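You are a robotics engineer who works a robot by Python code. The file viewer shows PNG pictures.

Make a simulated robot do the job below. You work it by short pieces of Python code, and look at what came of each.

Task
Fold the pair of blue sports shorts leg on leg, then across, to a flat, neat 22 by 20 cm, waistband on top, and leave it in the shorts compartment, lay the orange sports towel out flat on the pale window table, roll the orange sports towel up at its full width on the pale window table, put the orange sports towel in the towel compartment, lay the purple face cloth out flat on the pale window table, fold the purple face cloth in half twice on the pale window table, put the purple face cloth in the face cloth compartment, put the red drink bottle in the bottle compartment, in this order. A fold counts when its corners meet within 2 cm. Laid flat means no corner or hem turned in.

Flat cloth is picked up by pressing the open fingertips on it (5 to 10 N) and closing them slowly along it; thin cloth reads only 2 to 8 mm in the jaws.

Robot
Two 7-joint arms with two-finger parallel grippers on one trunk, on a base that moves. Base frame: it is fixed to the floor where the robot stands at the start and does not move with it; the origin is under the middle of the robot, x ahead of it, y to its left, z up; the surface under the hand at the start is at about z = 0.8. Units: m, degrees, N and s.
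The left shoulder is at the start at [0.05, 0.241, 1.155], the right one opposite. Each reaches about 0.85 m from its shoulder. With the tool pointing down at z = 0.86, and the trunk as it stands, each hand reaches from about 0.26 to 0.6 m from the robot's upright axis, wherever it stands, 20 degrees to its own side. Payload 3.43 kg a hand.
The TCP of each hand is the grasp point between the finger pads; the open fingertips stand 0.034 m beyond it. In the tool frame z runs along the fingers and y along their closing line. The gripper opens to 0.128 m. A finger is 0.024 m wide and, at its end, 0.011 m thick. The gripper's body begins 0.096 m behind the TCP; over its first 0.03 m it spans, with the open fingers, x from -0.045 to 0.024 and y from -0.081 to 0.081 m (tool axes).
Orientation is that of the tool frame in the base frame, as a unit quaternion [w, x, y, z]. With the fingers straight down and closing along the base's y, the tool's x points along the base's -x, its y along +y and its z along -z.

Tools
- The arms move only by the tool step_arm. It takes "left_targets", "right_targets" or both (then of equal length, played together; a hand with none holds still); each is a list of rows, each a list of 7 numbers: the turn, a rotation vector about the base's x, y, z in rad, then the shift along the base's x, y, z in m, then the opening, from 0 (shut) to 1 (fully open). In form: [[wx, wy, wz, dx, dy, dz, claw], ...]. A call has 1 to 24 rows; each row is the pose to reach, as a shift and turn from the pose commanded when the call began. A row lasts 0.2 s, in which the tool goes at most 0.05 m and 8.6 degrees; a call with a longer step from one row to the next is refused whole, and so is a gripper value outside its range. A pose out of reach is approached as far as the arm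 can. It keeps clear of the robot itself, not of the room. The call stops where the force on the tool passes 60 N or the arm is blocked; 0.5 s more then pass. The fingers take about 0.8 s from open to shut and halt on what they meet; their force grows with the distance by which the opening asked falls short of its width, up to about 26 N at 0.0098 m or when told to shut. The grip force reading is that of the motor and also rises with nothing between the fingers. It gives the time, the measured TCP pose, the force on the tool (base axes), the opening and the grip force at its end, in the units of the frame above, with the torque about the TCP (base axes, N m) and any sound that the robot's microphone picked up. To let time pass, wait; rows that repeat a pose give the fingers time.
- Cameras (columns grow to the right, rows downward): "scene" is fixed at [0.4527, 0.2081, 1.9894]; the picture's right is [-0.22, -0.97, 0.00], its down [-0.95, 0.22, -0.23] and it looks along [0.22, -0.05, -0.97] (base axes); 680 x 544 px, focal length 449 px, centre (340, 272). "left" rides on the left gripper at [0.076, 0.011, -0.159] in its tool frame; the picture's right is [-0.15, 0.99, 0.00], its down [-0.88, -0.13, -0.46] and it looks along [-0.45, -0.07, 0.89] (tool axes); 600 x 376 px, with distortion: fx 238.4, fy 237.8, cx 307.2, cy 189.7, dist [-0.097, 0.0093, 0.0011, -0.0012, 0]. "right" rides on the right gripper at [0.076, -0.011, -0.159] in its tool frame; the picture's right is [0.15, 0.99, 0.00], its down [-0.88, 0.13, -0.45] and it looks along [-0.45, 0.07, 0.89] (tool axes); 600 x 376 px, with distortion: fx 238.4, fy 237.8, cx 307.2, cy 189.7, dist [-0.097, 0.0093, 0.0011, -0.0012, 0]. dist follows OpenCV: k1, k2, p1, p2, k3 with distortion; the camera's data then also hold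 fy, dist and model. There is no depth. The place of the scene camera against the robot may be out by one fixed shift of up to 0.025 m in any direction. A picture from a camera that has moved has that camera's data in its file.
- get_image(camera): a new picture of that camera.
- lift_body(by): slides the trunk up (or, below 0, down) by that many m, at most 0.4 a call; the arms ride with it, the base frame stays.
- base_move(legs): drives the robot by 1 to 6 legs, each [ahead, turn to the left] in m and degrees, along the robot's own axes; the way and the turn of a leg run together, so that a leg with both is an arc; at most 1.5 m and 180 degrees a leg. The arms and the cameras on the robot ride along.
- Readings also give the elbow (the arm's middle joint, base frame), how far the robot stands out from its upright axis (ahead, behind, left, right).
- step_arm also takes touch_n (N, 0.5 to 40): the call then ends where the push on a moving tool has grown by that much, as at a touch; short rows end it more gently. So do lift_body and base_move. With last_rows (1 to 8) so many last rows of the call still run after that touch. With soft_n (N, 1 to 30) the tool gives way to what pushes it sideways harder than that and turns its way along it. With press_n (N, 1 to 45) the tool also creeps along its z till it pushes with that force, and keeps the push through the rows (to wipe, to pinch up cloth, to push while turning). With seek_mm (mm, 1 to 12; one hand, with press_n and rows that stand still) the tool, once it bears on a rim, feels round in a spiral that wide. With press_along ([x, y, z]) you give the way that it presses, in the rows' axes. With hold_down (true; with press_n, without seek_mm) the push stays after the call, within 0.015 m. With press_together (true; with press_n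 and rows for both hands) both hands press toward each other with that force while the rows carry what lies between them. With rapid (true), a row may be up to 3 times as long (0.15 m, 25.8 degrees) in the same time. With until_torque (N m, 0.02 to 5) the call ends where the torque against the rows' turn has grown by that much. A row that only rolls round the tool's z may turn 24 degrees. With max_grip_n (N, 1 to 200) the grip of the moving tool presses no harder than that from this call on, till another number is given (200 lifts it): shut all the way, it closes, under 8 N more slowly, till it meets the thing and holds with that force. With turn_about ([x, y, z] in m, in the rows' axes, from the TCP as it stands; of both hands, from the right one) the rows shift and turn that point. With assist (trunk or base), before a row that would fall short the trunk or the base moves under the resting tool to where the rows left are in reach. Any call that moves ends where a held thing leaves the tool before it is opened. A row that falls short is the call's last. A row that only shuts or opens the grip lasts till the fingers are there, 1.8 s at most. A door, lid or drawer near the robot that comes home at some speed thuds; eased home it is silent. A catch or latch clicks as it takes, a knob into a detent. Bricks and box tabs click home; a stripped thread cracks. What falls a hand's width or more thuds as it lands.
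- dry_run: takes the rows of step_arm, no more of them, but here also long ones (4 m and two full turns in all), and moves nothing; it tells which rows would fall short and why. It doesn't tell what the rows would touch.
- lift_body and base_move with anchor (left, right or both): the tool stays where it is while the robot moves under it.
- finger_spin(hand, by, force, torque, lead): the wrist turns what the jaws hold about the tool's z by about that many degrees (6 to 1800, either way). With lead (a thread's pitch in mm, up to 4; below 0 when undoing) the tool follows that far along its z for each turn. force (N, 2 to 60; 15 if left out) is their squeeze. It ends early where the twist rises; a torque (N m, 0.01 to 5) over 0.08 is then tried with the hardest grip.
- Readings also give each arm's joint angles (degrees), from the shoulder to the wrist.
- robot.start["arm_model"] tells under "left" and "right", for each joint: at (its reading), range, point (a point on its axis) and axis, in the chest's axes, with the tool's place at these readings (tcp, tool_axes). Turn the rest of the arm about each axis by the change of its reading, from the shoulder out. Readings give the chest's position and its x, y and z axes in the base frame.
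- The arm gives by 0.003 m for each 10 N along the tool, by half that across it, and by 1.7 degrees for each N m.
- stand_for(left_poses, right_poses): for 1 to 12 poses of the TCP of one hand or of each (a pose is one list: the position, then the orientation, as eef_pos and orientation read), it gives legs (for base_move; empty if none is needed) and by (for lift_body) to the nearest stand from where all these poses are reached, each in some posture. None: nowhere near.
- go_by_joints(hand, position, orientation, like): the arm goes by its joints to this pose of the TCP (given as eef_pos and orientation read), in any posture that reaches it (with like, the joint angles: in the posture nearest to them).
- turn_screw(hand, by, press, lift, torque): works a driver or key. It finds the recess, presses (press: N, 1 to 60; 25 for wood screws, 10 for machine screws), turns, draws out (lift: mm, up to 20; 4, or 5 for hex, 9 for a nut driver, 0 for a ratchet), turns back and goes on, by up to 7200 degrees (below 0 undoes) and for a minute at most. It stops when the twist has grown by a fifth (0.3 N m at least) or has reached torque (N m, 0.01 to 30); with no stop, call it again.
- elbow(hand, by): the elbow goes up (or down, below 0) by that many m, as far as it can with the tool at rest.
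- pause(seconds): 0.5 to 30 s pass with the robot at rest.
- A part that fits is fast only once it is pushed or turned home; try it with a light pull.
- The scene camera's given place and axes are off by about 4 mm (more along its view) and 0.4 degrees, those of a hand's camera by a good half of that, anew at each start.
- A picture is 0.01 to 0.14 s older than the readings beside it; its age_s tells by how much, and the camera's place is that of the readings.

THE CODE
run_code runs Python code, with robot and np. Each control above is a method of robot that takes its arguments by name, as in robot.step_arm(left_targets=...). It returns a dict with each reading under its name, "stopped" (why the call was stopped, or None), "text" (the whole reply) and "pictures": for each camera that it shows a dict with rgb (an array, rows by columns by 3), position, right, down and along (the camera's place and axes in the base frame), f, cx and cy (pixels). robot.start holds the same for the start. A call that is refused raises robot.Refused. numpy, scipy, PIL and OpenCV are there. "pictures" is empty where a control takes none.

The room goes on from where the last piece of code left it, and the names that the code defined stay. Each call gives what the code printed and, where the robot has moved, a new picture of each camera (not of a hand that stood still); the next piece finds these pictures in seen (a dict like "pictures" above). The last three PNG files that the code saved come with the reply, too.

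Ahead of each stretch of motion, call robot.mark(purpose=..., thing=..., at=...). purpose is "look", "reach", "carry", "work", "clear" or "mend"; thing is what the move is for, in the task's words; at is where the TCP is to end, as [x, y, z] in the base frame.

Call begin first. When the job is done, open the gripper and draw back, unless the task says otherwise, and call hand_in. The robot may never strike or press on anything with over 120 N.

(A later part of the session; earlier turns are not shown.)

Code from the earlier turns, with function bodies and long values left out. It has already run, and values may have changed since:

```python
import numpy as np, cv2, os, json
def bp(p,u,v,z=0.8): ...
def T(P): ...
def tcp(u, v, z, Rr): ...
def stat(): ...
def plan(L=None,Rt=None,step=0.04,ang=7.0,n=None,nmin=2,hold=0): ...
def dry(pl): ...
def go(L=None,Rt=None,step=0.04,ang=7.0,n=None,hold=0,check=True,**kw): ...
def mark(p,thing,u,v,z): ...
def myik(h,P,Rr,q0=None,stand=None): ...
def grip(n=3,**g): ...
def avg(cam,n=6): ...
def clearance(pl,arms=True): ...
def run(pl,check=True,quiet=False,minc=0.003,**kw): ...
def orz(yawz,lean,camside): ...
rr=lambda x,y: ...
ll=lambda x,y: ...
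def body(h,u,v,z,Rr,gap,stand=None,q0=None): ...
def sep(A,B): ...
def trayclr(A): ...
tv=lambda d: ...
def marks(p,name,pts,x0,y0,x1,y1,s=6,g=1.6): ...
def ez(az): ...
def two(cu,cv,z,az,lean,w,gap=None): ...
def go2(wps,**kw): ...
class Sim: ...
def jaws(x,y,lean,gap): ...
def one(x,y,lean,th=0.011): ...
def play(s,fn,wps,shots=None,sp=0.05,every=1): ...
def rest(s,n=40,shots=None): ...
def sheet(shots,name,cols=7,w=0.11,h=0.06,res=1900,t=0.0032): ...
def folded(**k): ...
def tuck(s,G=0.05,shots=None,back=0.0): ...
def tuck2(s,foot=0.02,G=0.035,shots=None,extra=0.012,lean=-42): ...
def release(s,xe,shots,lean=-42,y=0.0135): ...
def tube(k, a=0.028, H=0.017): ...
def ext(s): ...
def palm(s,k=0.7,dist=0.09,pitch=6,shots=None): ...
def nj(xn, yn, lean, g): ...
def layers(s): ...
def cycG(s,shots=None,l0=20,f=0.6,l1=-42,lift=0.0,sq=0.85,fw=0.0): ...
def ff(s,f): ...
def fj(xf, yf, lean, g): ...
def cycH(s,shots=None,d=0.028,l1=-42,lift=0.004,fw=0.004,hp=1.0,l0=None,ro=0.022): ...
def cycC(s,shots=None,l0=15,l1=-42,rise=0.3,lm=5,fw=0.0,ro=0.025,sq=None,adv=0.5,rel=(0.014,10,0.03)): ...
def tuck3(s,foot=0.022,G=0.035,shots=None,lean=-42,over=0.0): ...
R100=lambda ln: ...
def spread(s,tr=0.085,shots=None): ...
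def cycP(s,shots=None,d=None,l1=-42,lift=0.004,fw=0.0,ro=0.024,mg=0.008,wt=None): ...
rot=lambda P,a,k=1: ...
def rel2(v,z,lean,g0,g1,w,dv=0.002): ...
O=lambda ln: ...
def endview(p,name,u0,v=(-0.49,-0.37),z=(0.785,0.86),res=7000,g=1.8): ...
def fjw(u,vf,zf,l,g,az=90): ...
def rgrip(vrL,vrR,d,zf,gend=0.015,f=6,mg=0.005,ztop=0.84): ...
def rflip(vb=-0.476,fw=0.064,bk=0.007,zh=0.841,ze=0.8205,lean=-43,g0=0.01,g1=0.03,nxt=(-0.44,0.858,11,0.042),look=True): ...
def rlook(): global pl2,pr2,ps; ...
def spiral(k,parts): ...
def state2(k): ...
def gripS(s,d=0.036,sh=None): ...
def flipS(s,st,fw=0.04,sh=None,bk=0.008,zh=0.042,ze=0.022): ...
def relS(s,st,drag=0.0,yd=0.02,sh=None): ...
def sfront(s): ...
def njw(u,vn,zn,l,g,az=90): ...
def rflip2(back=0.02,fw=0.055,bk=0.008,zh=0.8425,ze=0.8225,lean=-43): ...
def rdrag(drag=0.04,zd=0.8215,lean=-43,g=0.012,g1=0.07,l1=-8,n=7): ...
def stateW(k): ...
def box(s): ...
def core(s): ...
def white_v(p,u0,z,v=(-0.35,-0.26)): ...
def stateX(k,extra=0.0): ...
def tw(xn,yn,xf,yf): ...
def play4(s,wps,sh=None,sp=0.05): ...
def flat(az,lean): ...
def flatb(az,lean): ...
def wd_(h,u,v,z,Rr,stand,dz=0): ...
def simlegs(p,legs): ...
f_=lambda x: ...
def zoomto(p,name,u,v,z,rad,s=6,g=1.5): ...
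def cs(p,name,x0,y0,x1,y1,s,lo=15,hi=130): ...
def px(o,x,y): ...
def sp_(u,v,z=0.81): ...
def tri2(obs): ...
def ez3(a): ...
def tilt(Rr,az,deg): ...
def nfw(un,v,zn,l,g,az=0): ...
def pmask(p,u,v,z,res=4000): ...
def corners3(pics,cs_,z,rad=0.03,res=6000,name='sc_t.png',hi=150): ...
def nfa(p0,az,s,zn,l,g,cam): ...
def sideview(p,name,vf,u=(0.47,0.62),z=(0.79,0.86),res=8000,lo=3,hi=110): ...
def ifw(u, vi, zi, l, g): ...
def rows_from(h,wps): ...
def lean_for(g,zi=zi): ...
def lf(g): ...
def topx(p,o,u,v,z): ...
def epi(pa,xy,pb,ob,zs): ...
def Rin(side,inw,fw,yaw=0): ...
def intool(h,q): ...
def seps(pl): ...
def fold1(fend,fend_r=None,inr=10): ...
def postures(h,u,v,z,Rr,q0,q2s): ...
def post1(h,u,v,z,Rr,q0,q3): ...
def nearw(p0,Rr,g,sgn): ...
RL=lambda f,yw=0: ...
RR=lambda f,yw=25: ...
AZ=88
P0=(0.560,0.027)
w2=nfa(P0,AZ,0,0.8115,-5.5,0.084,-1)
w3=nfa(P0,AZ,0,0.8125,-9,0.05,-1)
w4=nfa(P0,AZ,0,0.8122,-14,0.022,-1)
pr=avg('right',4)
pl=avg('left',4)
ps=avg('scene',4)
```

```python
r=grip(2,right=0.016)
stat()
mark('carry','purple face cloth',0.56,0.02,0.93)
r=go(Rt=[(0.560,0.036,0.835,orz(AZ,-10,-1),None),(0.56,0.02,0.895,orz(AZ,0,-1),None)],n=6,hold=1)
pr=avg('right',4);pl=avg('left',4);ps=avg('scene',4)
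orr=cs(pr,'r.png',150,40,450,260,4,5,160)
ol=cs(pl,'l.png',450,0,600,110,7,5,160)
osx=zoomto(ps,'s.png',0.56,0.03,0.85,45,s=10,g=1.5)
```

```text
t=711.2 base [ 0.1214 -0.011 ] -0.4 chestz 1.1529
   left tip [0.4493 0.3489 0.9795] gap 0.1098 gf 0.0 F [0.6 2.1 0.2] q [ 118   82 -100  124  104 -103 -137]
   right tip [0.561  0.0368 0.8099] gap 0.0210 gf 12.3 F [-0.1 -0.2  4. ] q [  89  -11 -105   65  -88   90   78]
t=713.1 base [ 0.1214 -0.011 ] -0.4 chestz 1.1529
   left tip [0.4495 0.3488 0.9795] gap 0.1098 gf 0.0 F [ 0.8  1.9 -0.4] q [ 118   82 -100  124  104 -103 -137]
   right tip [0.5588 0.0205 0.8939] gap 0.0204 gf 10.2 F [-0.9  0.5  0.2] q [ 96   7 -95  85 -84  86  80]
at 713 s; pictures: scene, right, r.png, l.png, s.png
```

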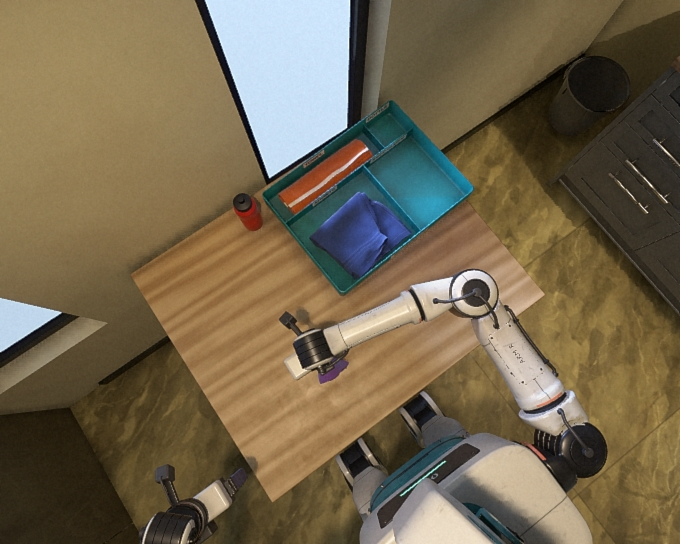

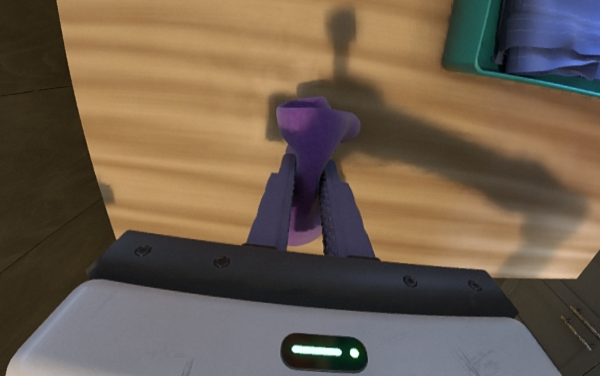

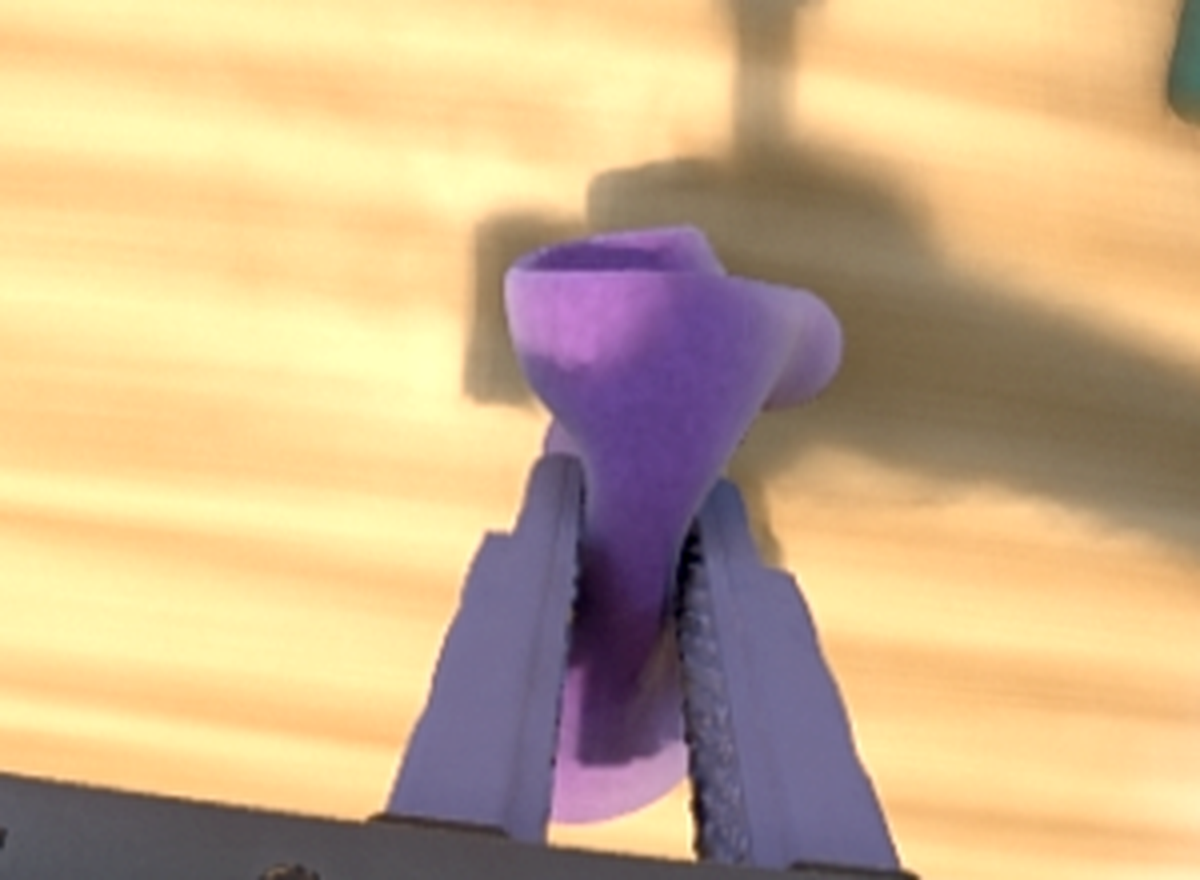

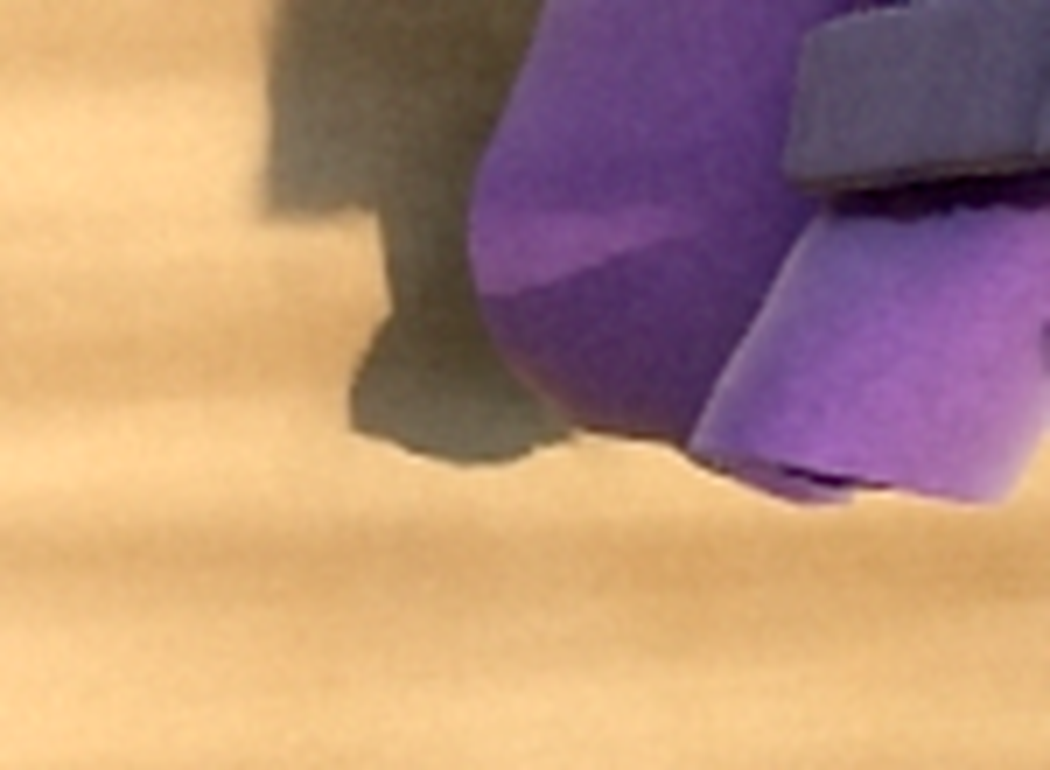

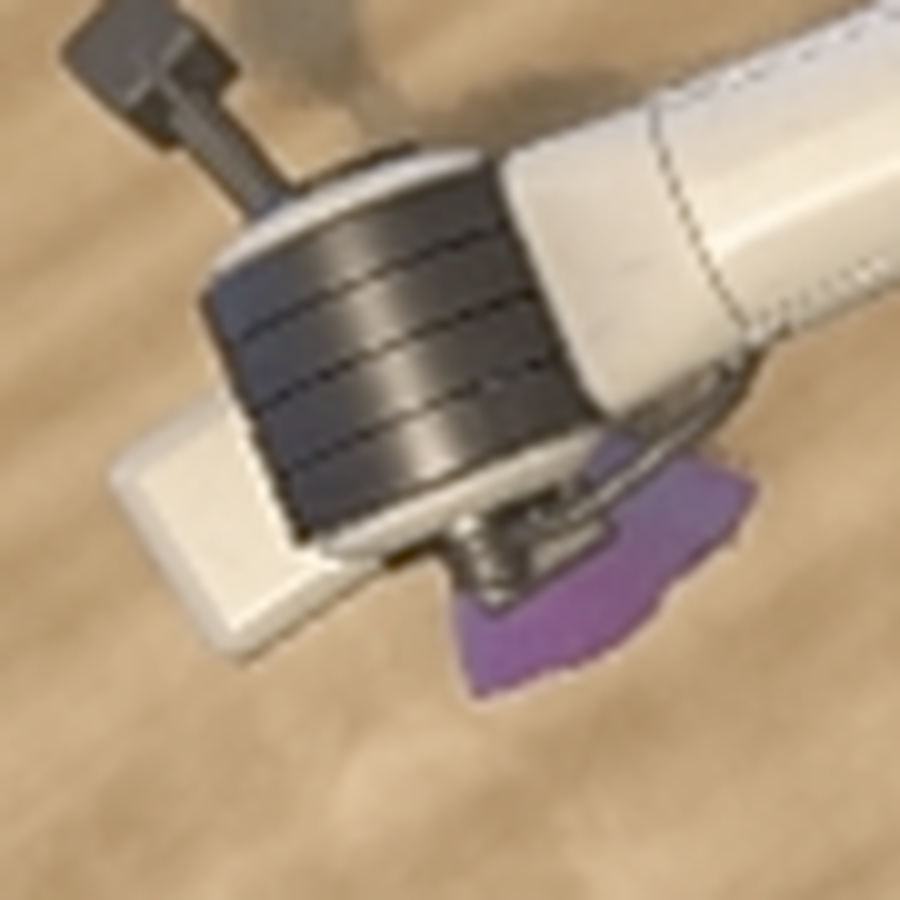

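```python
print('left cam',np.round(T(pl['position']),3),'right cam',np.round(T(pr['position']),3))
for nm,a in (('edge top',(545,0)),('edge mid',(470,240)),('edge',(490,310)),('edge near',(570,420)),('nose near',(690,450)),('ridge near',(1000,500)),('finger',(785,180))):
    print(nm,[np.round(T(bp(pl,*px(ol,*a),z)),4).tolist() for z in (0.83,0.845,0.86,0.875,0.89)])
for nm,a in (('behind finger',(545,440)),('far top tube end',(842,340)),('far bottom tube',(695,230)),('nose far',(505,280))):
    print(nm,[np.round(T(bp(pr,*px(orr,*a),z)),4).tolist() for z in (0.83,0.845,0.86,0.875,0.89)])
for nm,a in (('corner',(757,490)),('corner2',(738,540)),('nose near',(478,697))):
    print(nm,[np.round(T(bp(ps,*px(osx,*a),z)),4).tolist() for z in (0.845,0.86,0.875,0.89)])
cs(pr,'r.png',230,70,400,200,7,5,130)
cs(pl,'l.png',480,0,600,90,10,5,110)
```

```text
left cam [0.528 0.338 1.172] right cam [0.637 0.03  1.086]
edge top [[0.5864, 0.0356, 0.83], [0.5839, 0.0489, 0.845], [0.5813, 0.0621, 0.86], [0.5788, 0.0754, 0.875], [0.5762, 0.0886, 0.89]]
edge mid [[0.5444, 0.0472, 0.83], [0.5437, 0.06, 0.845], [0.543, 0.0727, 0.86], [0.5423, 0.0855, 0.875], [0.5416, 0.0982, 0.89]]
edge [[0.5315, 0.0409, 0.83], [0.5313, 0.0539, 0.845], [0.5312, 0.0669, 0.86], [0.531, 0.08, 0.875], [0.5309, 0.093, 0.89]]
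edge near [[0.5099, 0.0186, 0.83], [0.5107, 0.0326, 0.845], [0.5115, 0.0466, 0.86], [0.5123, 0.0606, 0.875], [0.5131, 0.0746, 0.89]]
nose near [[0.5028, -0.0125, 0.83], [0.5039, 0.0029, 0.845], [0.505, 0.0182, 0.86], [0.5061, 0.0336, 0.875], [0.5073, 0.049, 0.89]]
ridge near [[0.4895, -0.0997, 0.83], [0.4912, -0.0805, 0.845], [0.4929, -0.0614, 0.86], [0.4946, -0.0422, 0.875], [0.4963, -0.023, 0.89]]
finger [[0.554, -0.0256, 0.83], [0.5529, -0.0097, 0.845], [0.5517, 0.0063, 0.86], [0.5506, 0.0222, 0.875], [0.5495, 0.0382, 0.89]]
behind finger [[0.5519, 0.0446, 0.83], [0.5569, 0.0438, 0.845], [0.5618, 0.0429, 0.86], [0.5668, 0.0421, 0.875], [0.5717, 0.0412, 0.89]]
far top tube end [[0.5892, -0.0324, 0.83], [0.5919, -0.0287, 0.845], [0.5947, -0.0251, 0.86], [0.5975, -0.0214, 0.875], [0.6002, -0.0178, 0.89]]
far bottom tube [[0.6124, 0.0108, 0.83], [0.6138, 0.0119, 0.845], [0.6152, 0.013, 0.86], [0.6166, 0.0142, 0.875], [0.618, 0.0153, 0.89]]
nose far [[0.5944, 0.0583, 0.83], [0.5969, 0.0566, 0.845], [0.5993, 0.055, 0.86], [0.6018, 0.0533, 0.875], [0.6043, 0.0517, 0.89]]
corner [[0.5157, -0.0199, 0.845], [0.5154, -0.0194, 0.86], [0.5152, -0.0189, 0.875], [0.515, -0.0184, 0.89]]
corner2 [[0.5085, -0.0089, 0.845], [0.5084, -0.0085, 0.86], [0.5082, -0.0081, 0.875], [0.5081, -0.0078, 0.89]]
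nose near [[0.515, 0.0656, 0.845], [0.5148, 0.065, 0.86], [0.5145, 0.0644, 0.875], [0.5143, 0.0638, 0.89]]
at 713 s; pictures: r.png, l.png
```

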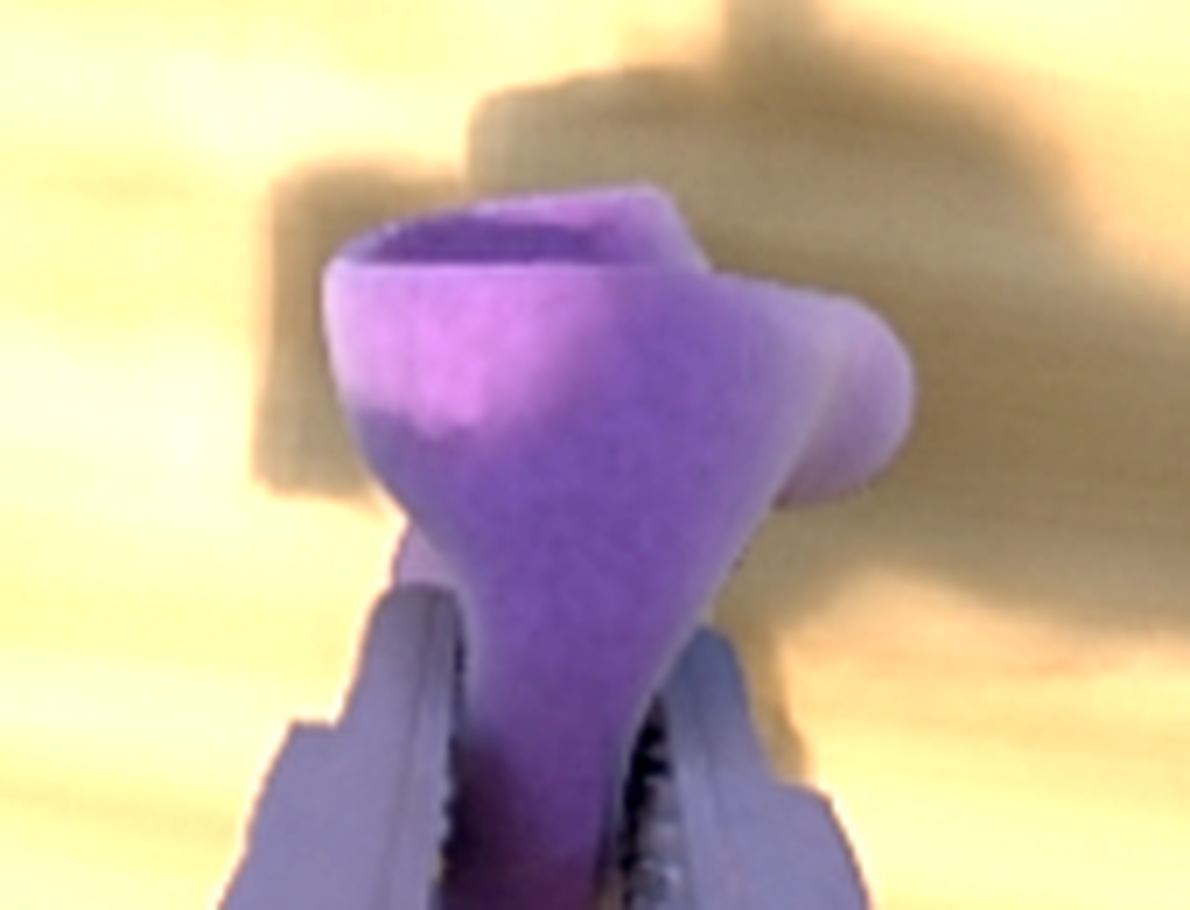

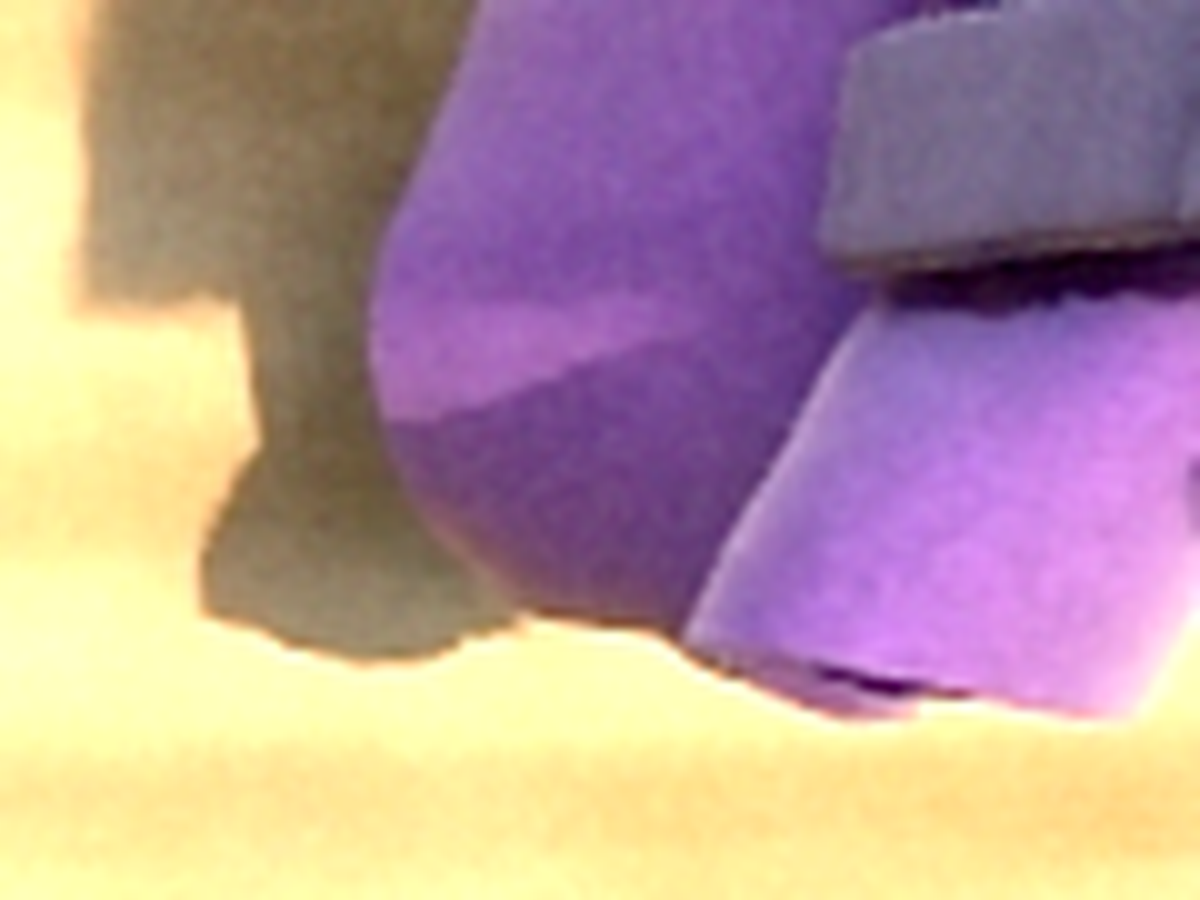

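```python
Rw=[(0.565,-0.17,0.925,orz(60,2,-1),None),(0.595,-0.39,0.92,orz(22,3,-1),None),(0.632,-0.481,0.892,orz(3.3,3,-1),None)]
pl_=plan(Rt=Rw,step=0.035,ang=6)
print(len(pl_['right']),clearance(pl_),dry(pl_))
q=None
for P_,R_,c_ in pl_['right'][::2]+[pl_['right'][-1]]:
    q,e,pts,d=myik('right',P_,R_,q);print(np.round(T(P_),3),np.round(q),np.round(e,4))
for u,z,l in ((0.70,0.878,5),(0.735,0.85,12),(0.76,0.83,18),(0.785,0.817,22)):
    Rr=orz(3.3,l,-1);q,e,pts,d=myik('right',tcp(u,-0.477,z,Rr),Rr,q);print(u,np.round(q),np.round(e,4),wd_('right',u,-0.477,z,Rr,(0.1214,-0.011,-0.4)))
```

```text
15 (0.213, 0, (3, 10)) every row is in reach
[ 0.559 -0.014  0.936] [ 97.  13. -95.  91. -83.  86.  84.] 0.0
[ 0.56  -0.084  0.951] [ 99.  25. -94. 100. -82.  87.  91.] 0.0
[ 0.563 -0.153  0.959] [100.  38. -95. 105. -82.  87.  94.] 0.0
[ 0.568 -0.223  0.959] [100.  48. -96. 107. -83.  88.  97.] 0.0
[ 0.575 -0.294  0.957] [101.  58. -96. 105. -84.  89.  98.] 0.0
[ 0.587 -0.363  0.955] [101.  64. -97. 100. -85.  89.  98.] 0.0
[ 0.605 -0.424  0.948] [100.  66. -98.  90. -86.  88.  98.] 0.0
[ 0.63  -0.481  0.926] [ 97.  64. -99.  77. -87.  85.  99.] 0.0
[ 0.63  -0.481  0.926] [ 97.  64. -99.  77. -87.  85.  99.] 0.0
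0.7 [ 94.  52. -98.  57. -85.  82.  92.] 0.0 0.555
0.735 [ 89.  51. -97.  55. -86.  71.  91.] 0.0 0.559
0.76 [ 86.  50. -96.  55. -87.  63.  90.] 0.0 0.561
0.785 [ 83.  48. -95.  50. -86.  57.  88.] 0.0 0.57
at 713 s; pictures: scene
```

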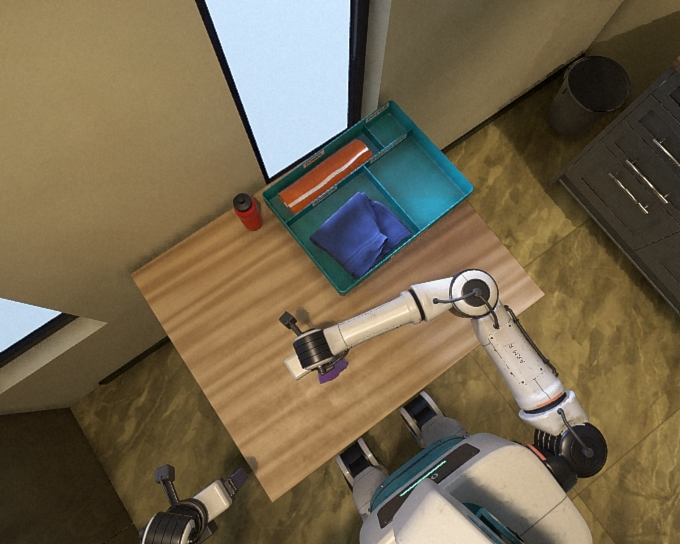

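```python
mark('carry','purple face cloth',0.632,-0.481,0.926)
r=run(pl_)
pr=avg('right',4);ps=avg('scene',4)
orr=cs(pr,'r.png',130,20,470,260,3.5,5,160) if False else cs(pr,'r.png',150,20,450,260,4,5,160)
osx=zoomto(ps,'s.png',0.70,-0.48,0.85,60,s=8,g=1.3)
```

```text
t=716.8 base [ 0.1214 -0.011 ] -0.4 chestz 1.1523
   left tip [0.4496 0.3491 0.9794] gap 0.1098 gf 0.1 F [ 0.  -0.7 -1.2] q [ 118   82 -100  124  104 -103 -137]
   right tip [ 0.6315 -0.4812  0.891 ] gap 0.0189 gf 7.7 F [-0.8  0.1 -1.6] q [ 97  64 -99  76 -87  86  98]
at 717 s; pictures: scene, right, r.png, s.png
```

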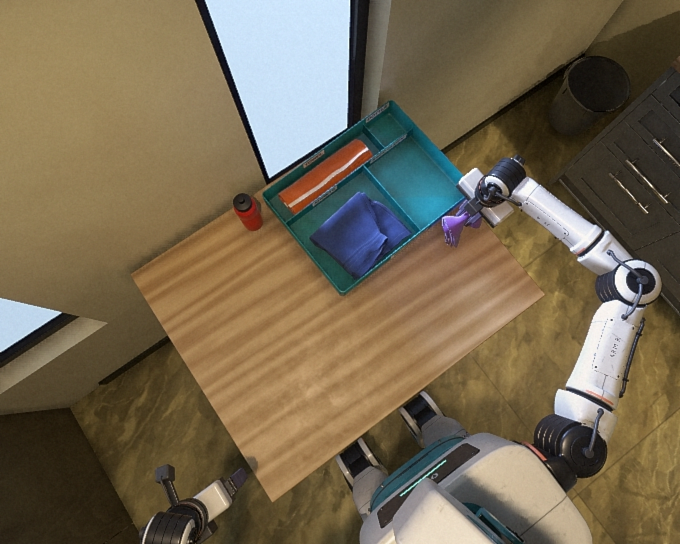

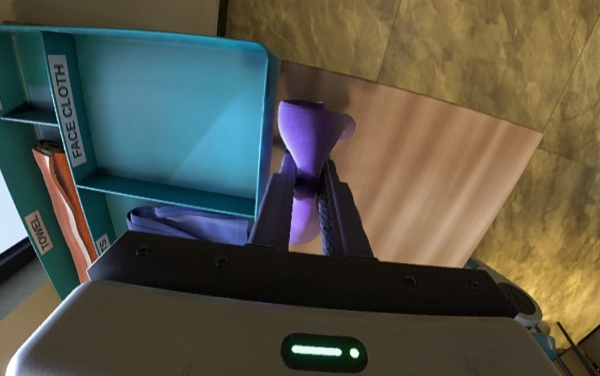

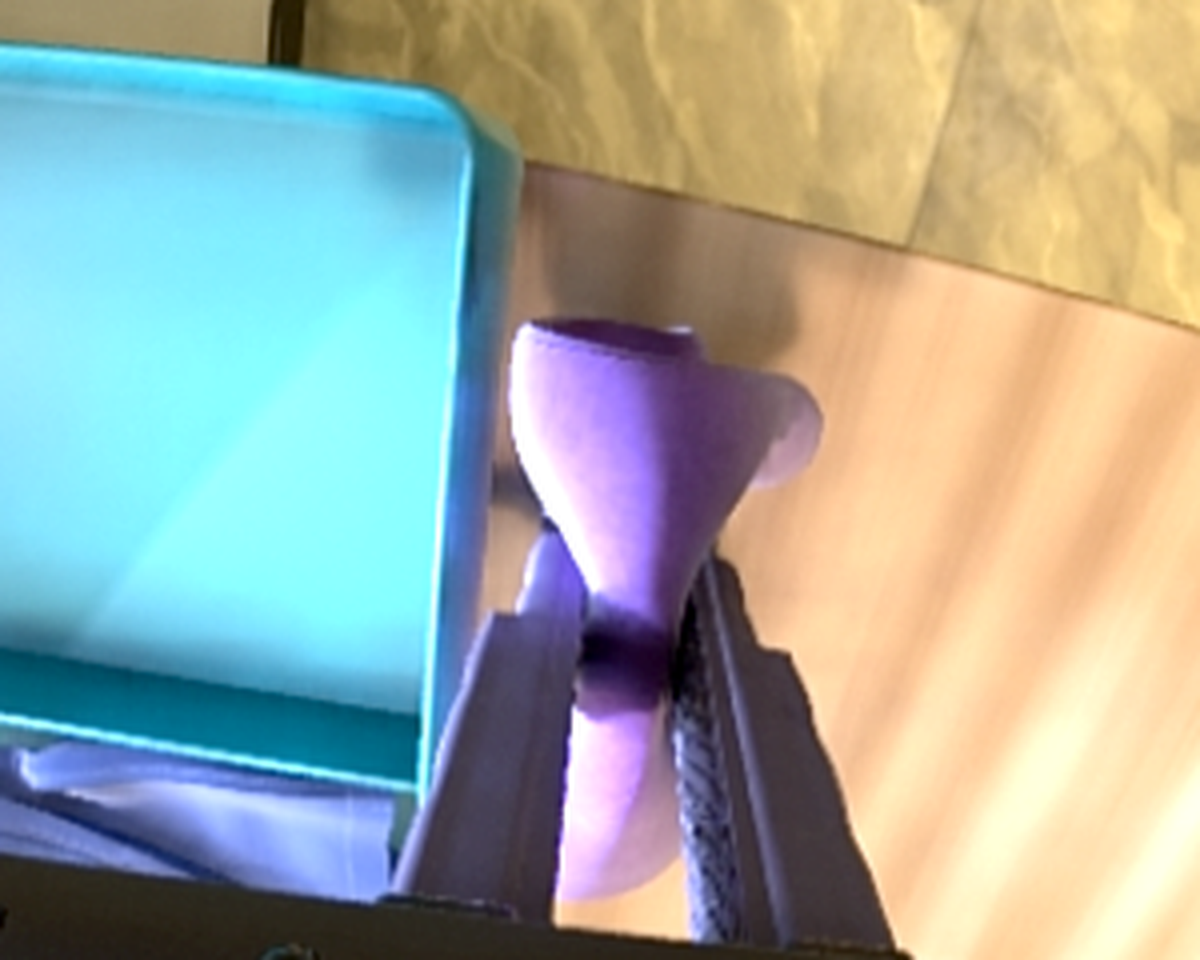

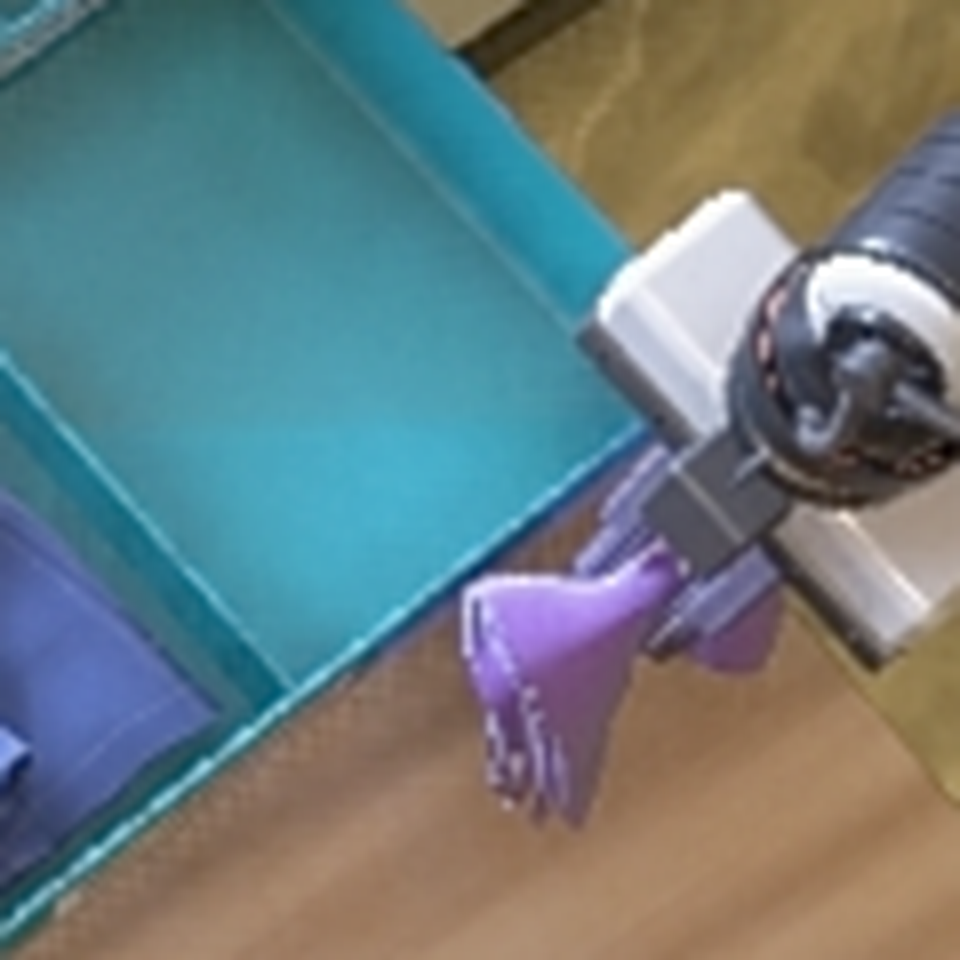

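```python
for nm,a,z in (('rim right corner',(455,100),0.858),('rim near1',(467,200),0.858),('rim near2',(440,560),0.858),('rim near3',(425,780),0.858),('divider top near',(418,788),0.845),('divider top far',(0,722),0.845),('divider foot near',(420,716),0.804),('divider foot far',(0,645),0.804),('right rim',(0,48),0.858),('right foot',(0,95),0.804),('right foot2',(440,135),0.804)):
    print(nm,np.round(T(bp(pr,*px(orr,*a),z)),4))
for nm,a in (('nose left',(470,595)),('c1',(580,826)),('c2',(540,824)),('c3',(505,805))):
    print(nm,[np.round(T(bp(ps,*px(osx,*a),z)),4).tolist() for z in (0.84,0.86,0.88,0.90)])
osx=zoomto(ps,'s.png',0.63,-0.45,0.87,22,s=22,g=1.2)
```

```text
rim right corner [ 0.6896 -0.5697  0.858 ]
rim near1 [ 0.684  -0.5503  0.858 ]
rim near2 [ 0.6789 -0.4654  0.858 ]
rim near3 [ 0.6752 -0.3985  0.858 ]
divider top near [ 0.6792 -0.386   0.845 ]
divider top far [ 0.813  -0.3768  0.845 ]
divider foot near [ 0.689  -0.3865  0.804 ]
divider foot far [ 0.8401 -0.3788  0.804 ]
right rim [ 0.7932 -0.5644  0.858 ]
right foot [ 0.8305 -0.5543  0.804 ]
right foot2 [ 0.705  -0.5638  0.804 ]
nose left [[0.6794, -0.4513, 0.84], [0.6762, -0.4431, 0.86], [0.6731, -0.4349, 0.88], [0.6699, -0.4268, 0.9]]
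c1 [[0.5944, -0.4304, 0.84], [0.5927, -0.4226, 0.86], [0.591, -0.4148, 0.88], [0.5893, -0.407, 0.9]]
c2 [[0.6027, -0.42, 0.84], [0.6008, -0.4124, 0.86], [0.599, -0.4047, 0.88], [0.5972, -0.3971, 0.9]]
c3 [[0.6146, -0.4146, 0.84], [0.6126, -0.4071, 0.86], [0.6105, -0.3996, 0.88], [0.6085, -0.392, 0.9]]
at 717 s; pictures: s.png
```

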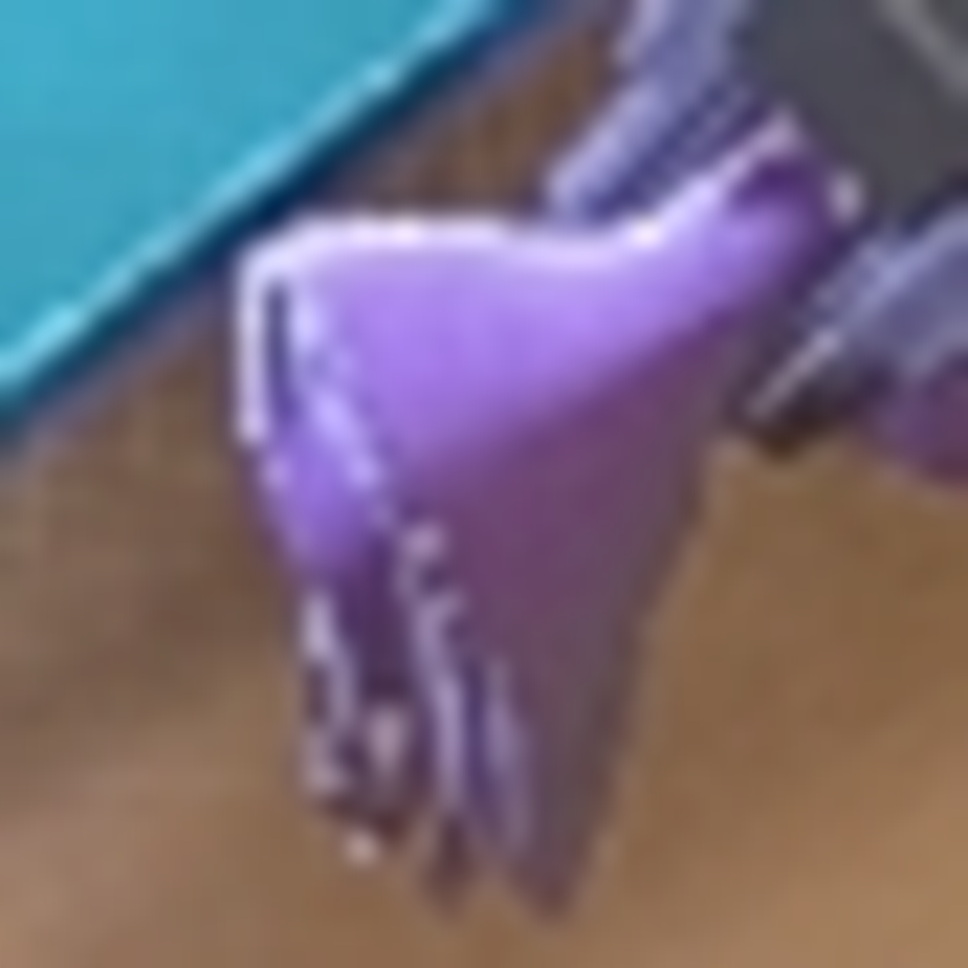

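```python
oz=lambda l:orz(3.3,l,-1)
Rw=[(0.688,-0.477,0.884,oz(4),None),(0.716,-0.4755,0.869,oz(7),None),(0.736,-0.4745,0.847,oz(11),None),(0.757,-0.473,0.835,oz(15),None),(0.785,-0.4715,0.832,oz(18),None)]
pl_=plan(Rt=Rw,step=0.014,ang=5,hold=1)
print(len(pl_['right']))
mark('carry','purple face cloth',0.775,-0.472,0.864)
r=run(pl_)
pr=avg('right',4);ps=avg('scene',4)
orr=cs(pr,'r.png',150,20,450,260,4,5,200)
osx=zoomto(ps,'s.png',0.77,-0.46,0.83,36,s=13,g=1.2)
```

```text
14
t=720.1 base [ 0.1214 -0.011 ] -0.4 chestz 1.1523
   left tip [0.4496 0.3489 0.9794] gap 0.1098 gf 0.0 F [-0.8  0.5 -1. ] q [ 118   82 -100  124  104 -103 -137]
   right tip [ 0.7853 -0.4713  0.8329] gap 0.0189 gf 6.9 F [-1.3  1.3 -0.2] q [ 85  43 -94  42 -86  65  85]
at 720 s; pictures: scene, right, r.png, s.png
```

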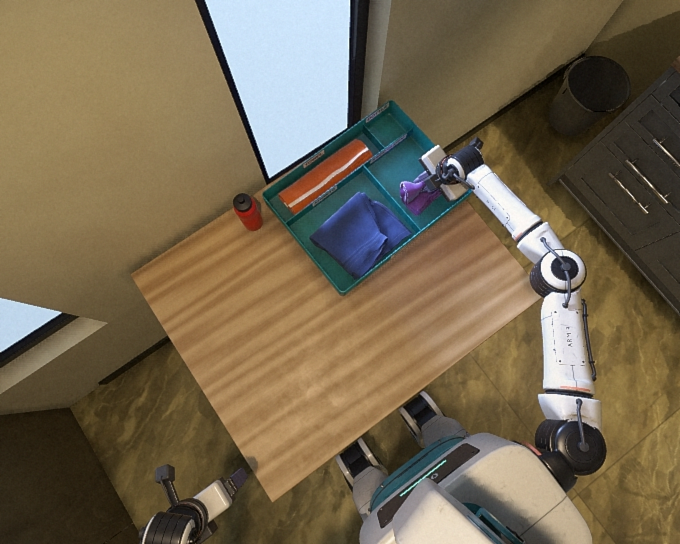

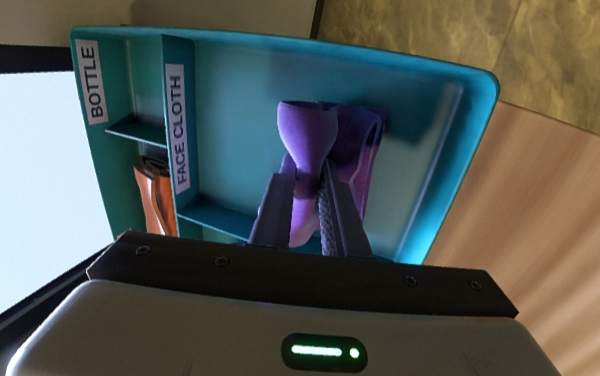

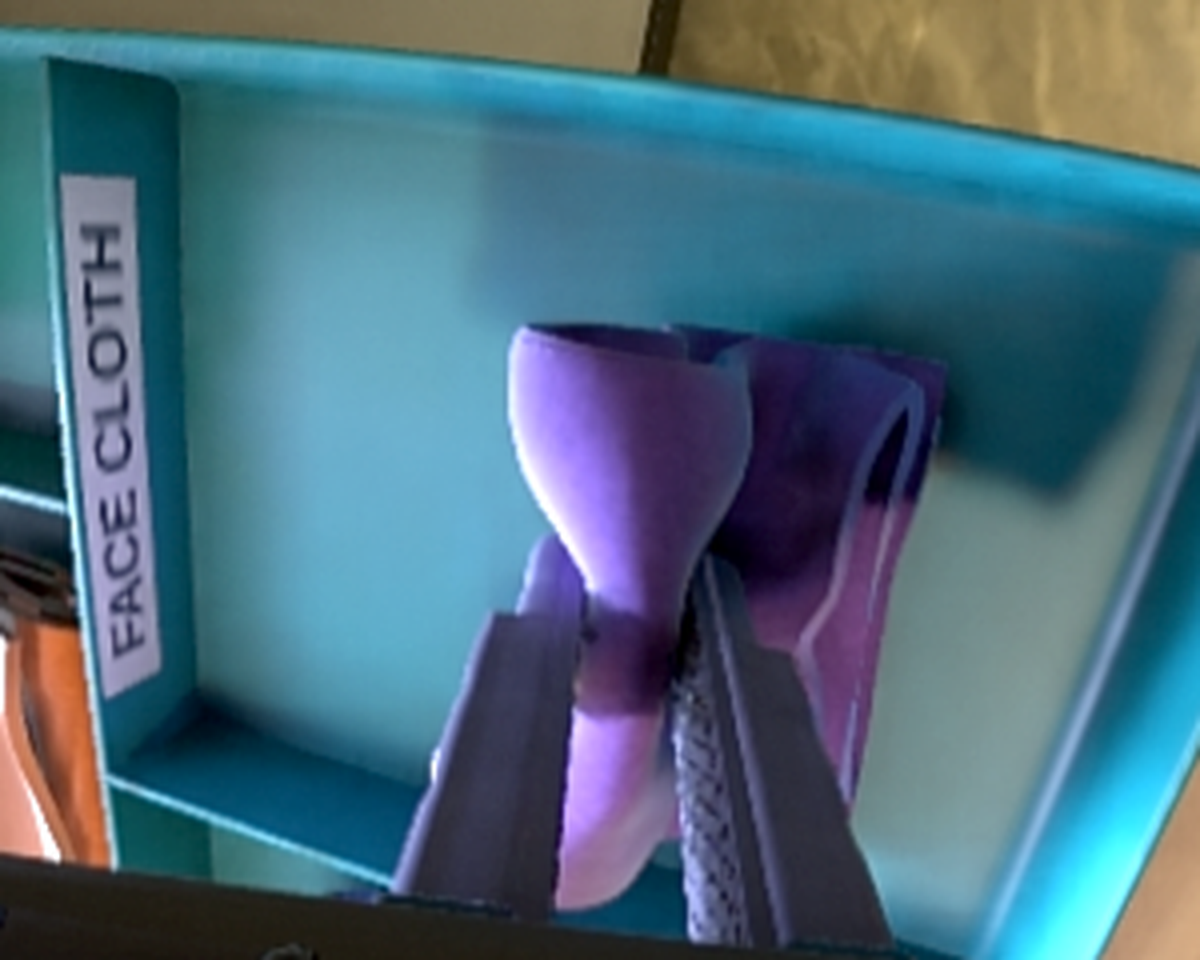

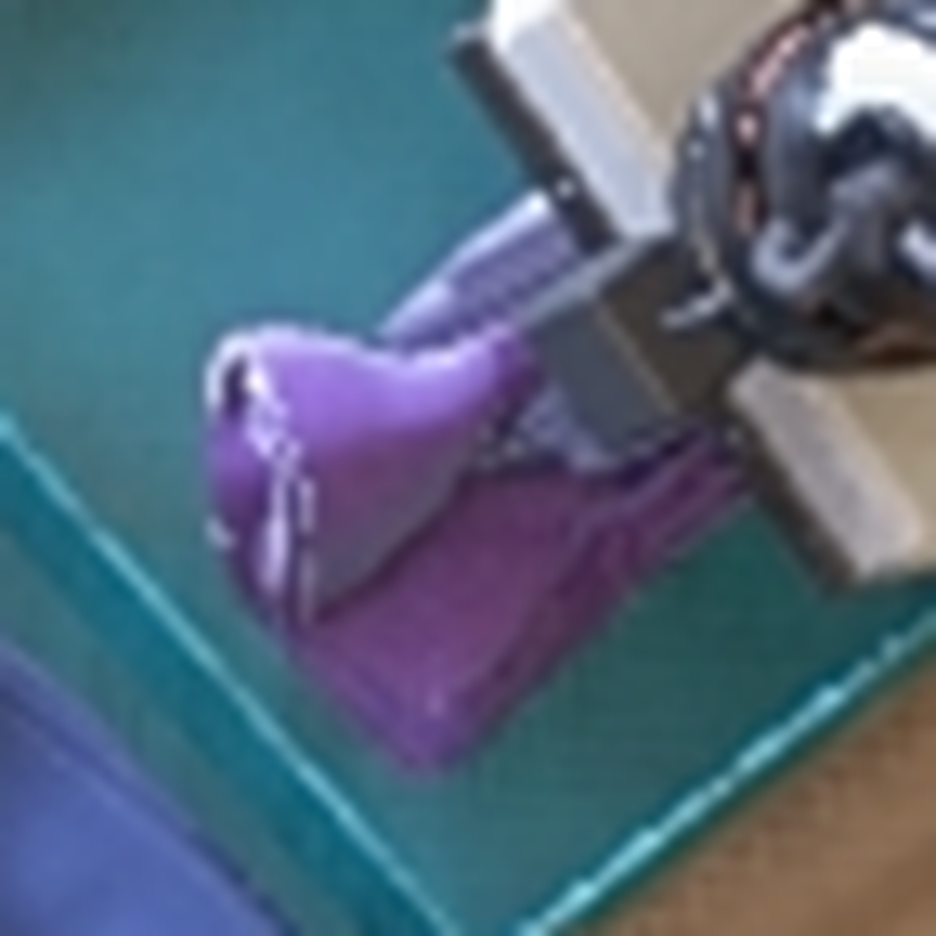

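```python
mark('carry','purple face cloth',0.771,-0.472,0.856)
r=go(Rt=[(0.786,-0.4715,0.8252,oz(27),None)],n=4,hold=2)
pr=avg('right',4);ps=avg('scene',6)
orr=cs(pr,'r.png',220,50,450,260,5,5,170)
osx=zoomto(ps,'s.png',0.76,-0.44,0.82,28,s=17,g=1.5)
```

```text
t=721.4 base [ 0.1214 -0.011 ] -0.4 chestz 1.1508
   left tip [0.4495 0.3491 0.9793] gap 0.1098 gf 0.1 F [ 0.2  0.6 -1.4] q [ 118   82 -100  124  104 -103 -137]
   right tip [ 0.7855 -0.4713  0.8267] gap 0.0189 gf 6.9 F [-1.4 -0.3  3.9] q [ 84  53 -97  58 -88  51  92]
at 721 s; pictures: scene, right, r.png, s.png
```

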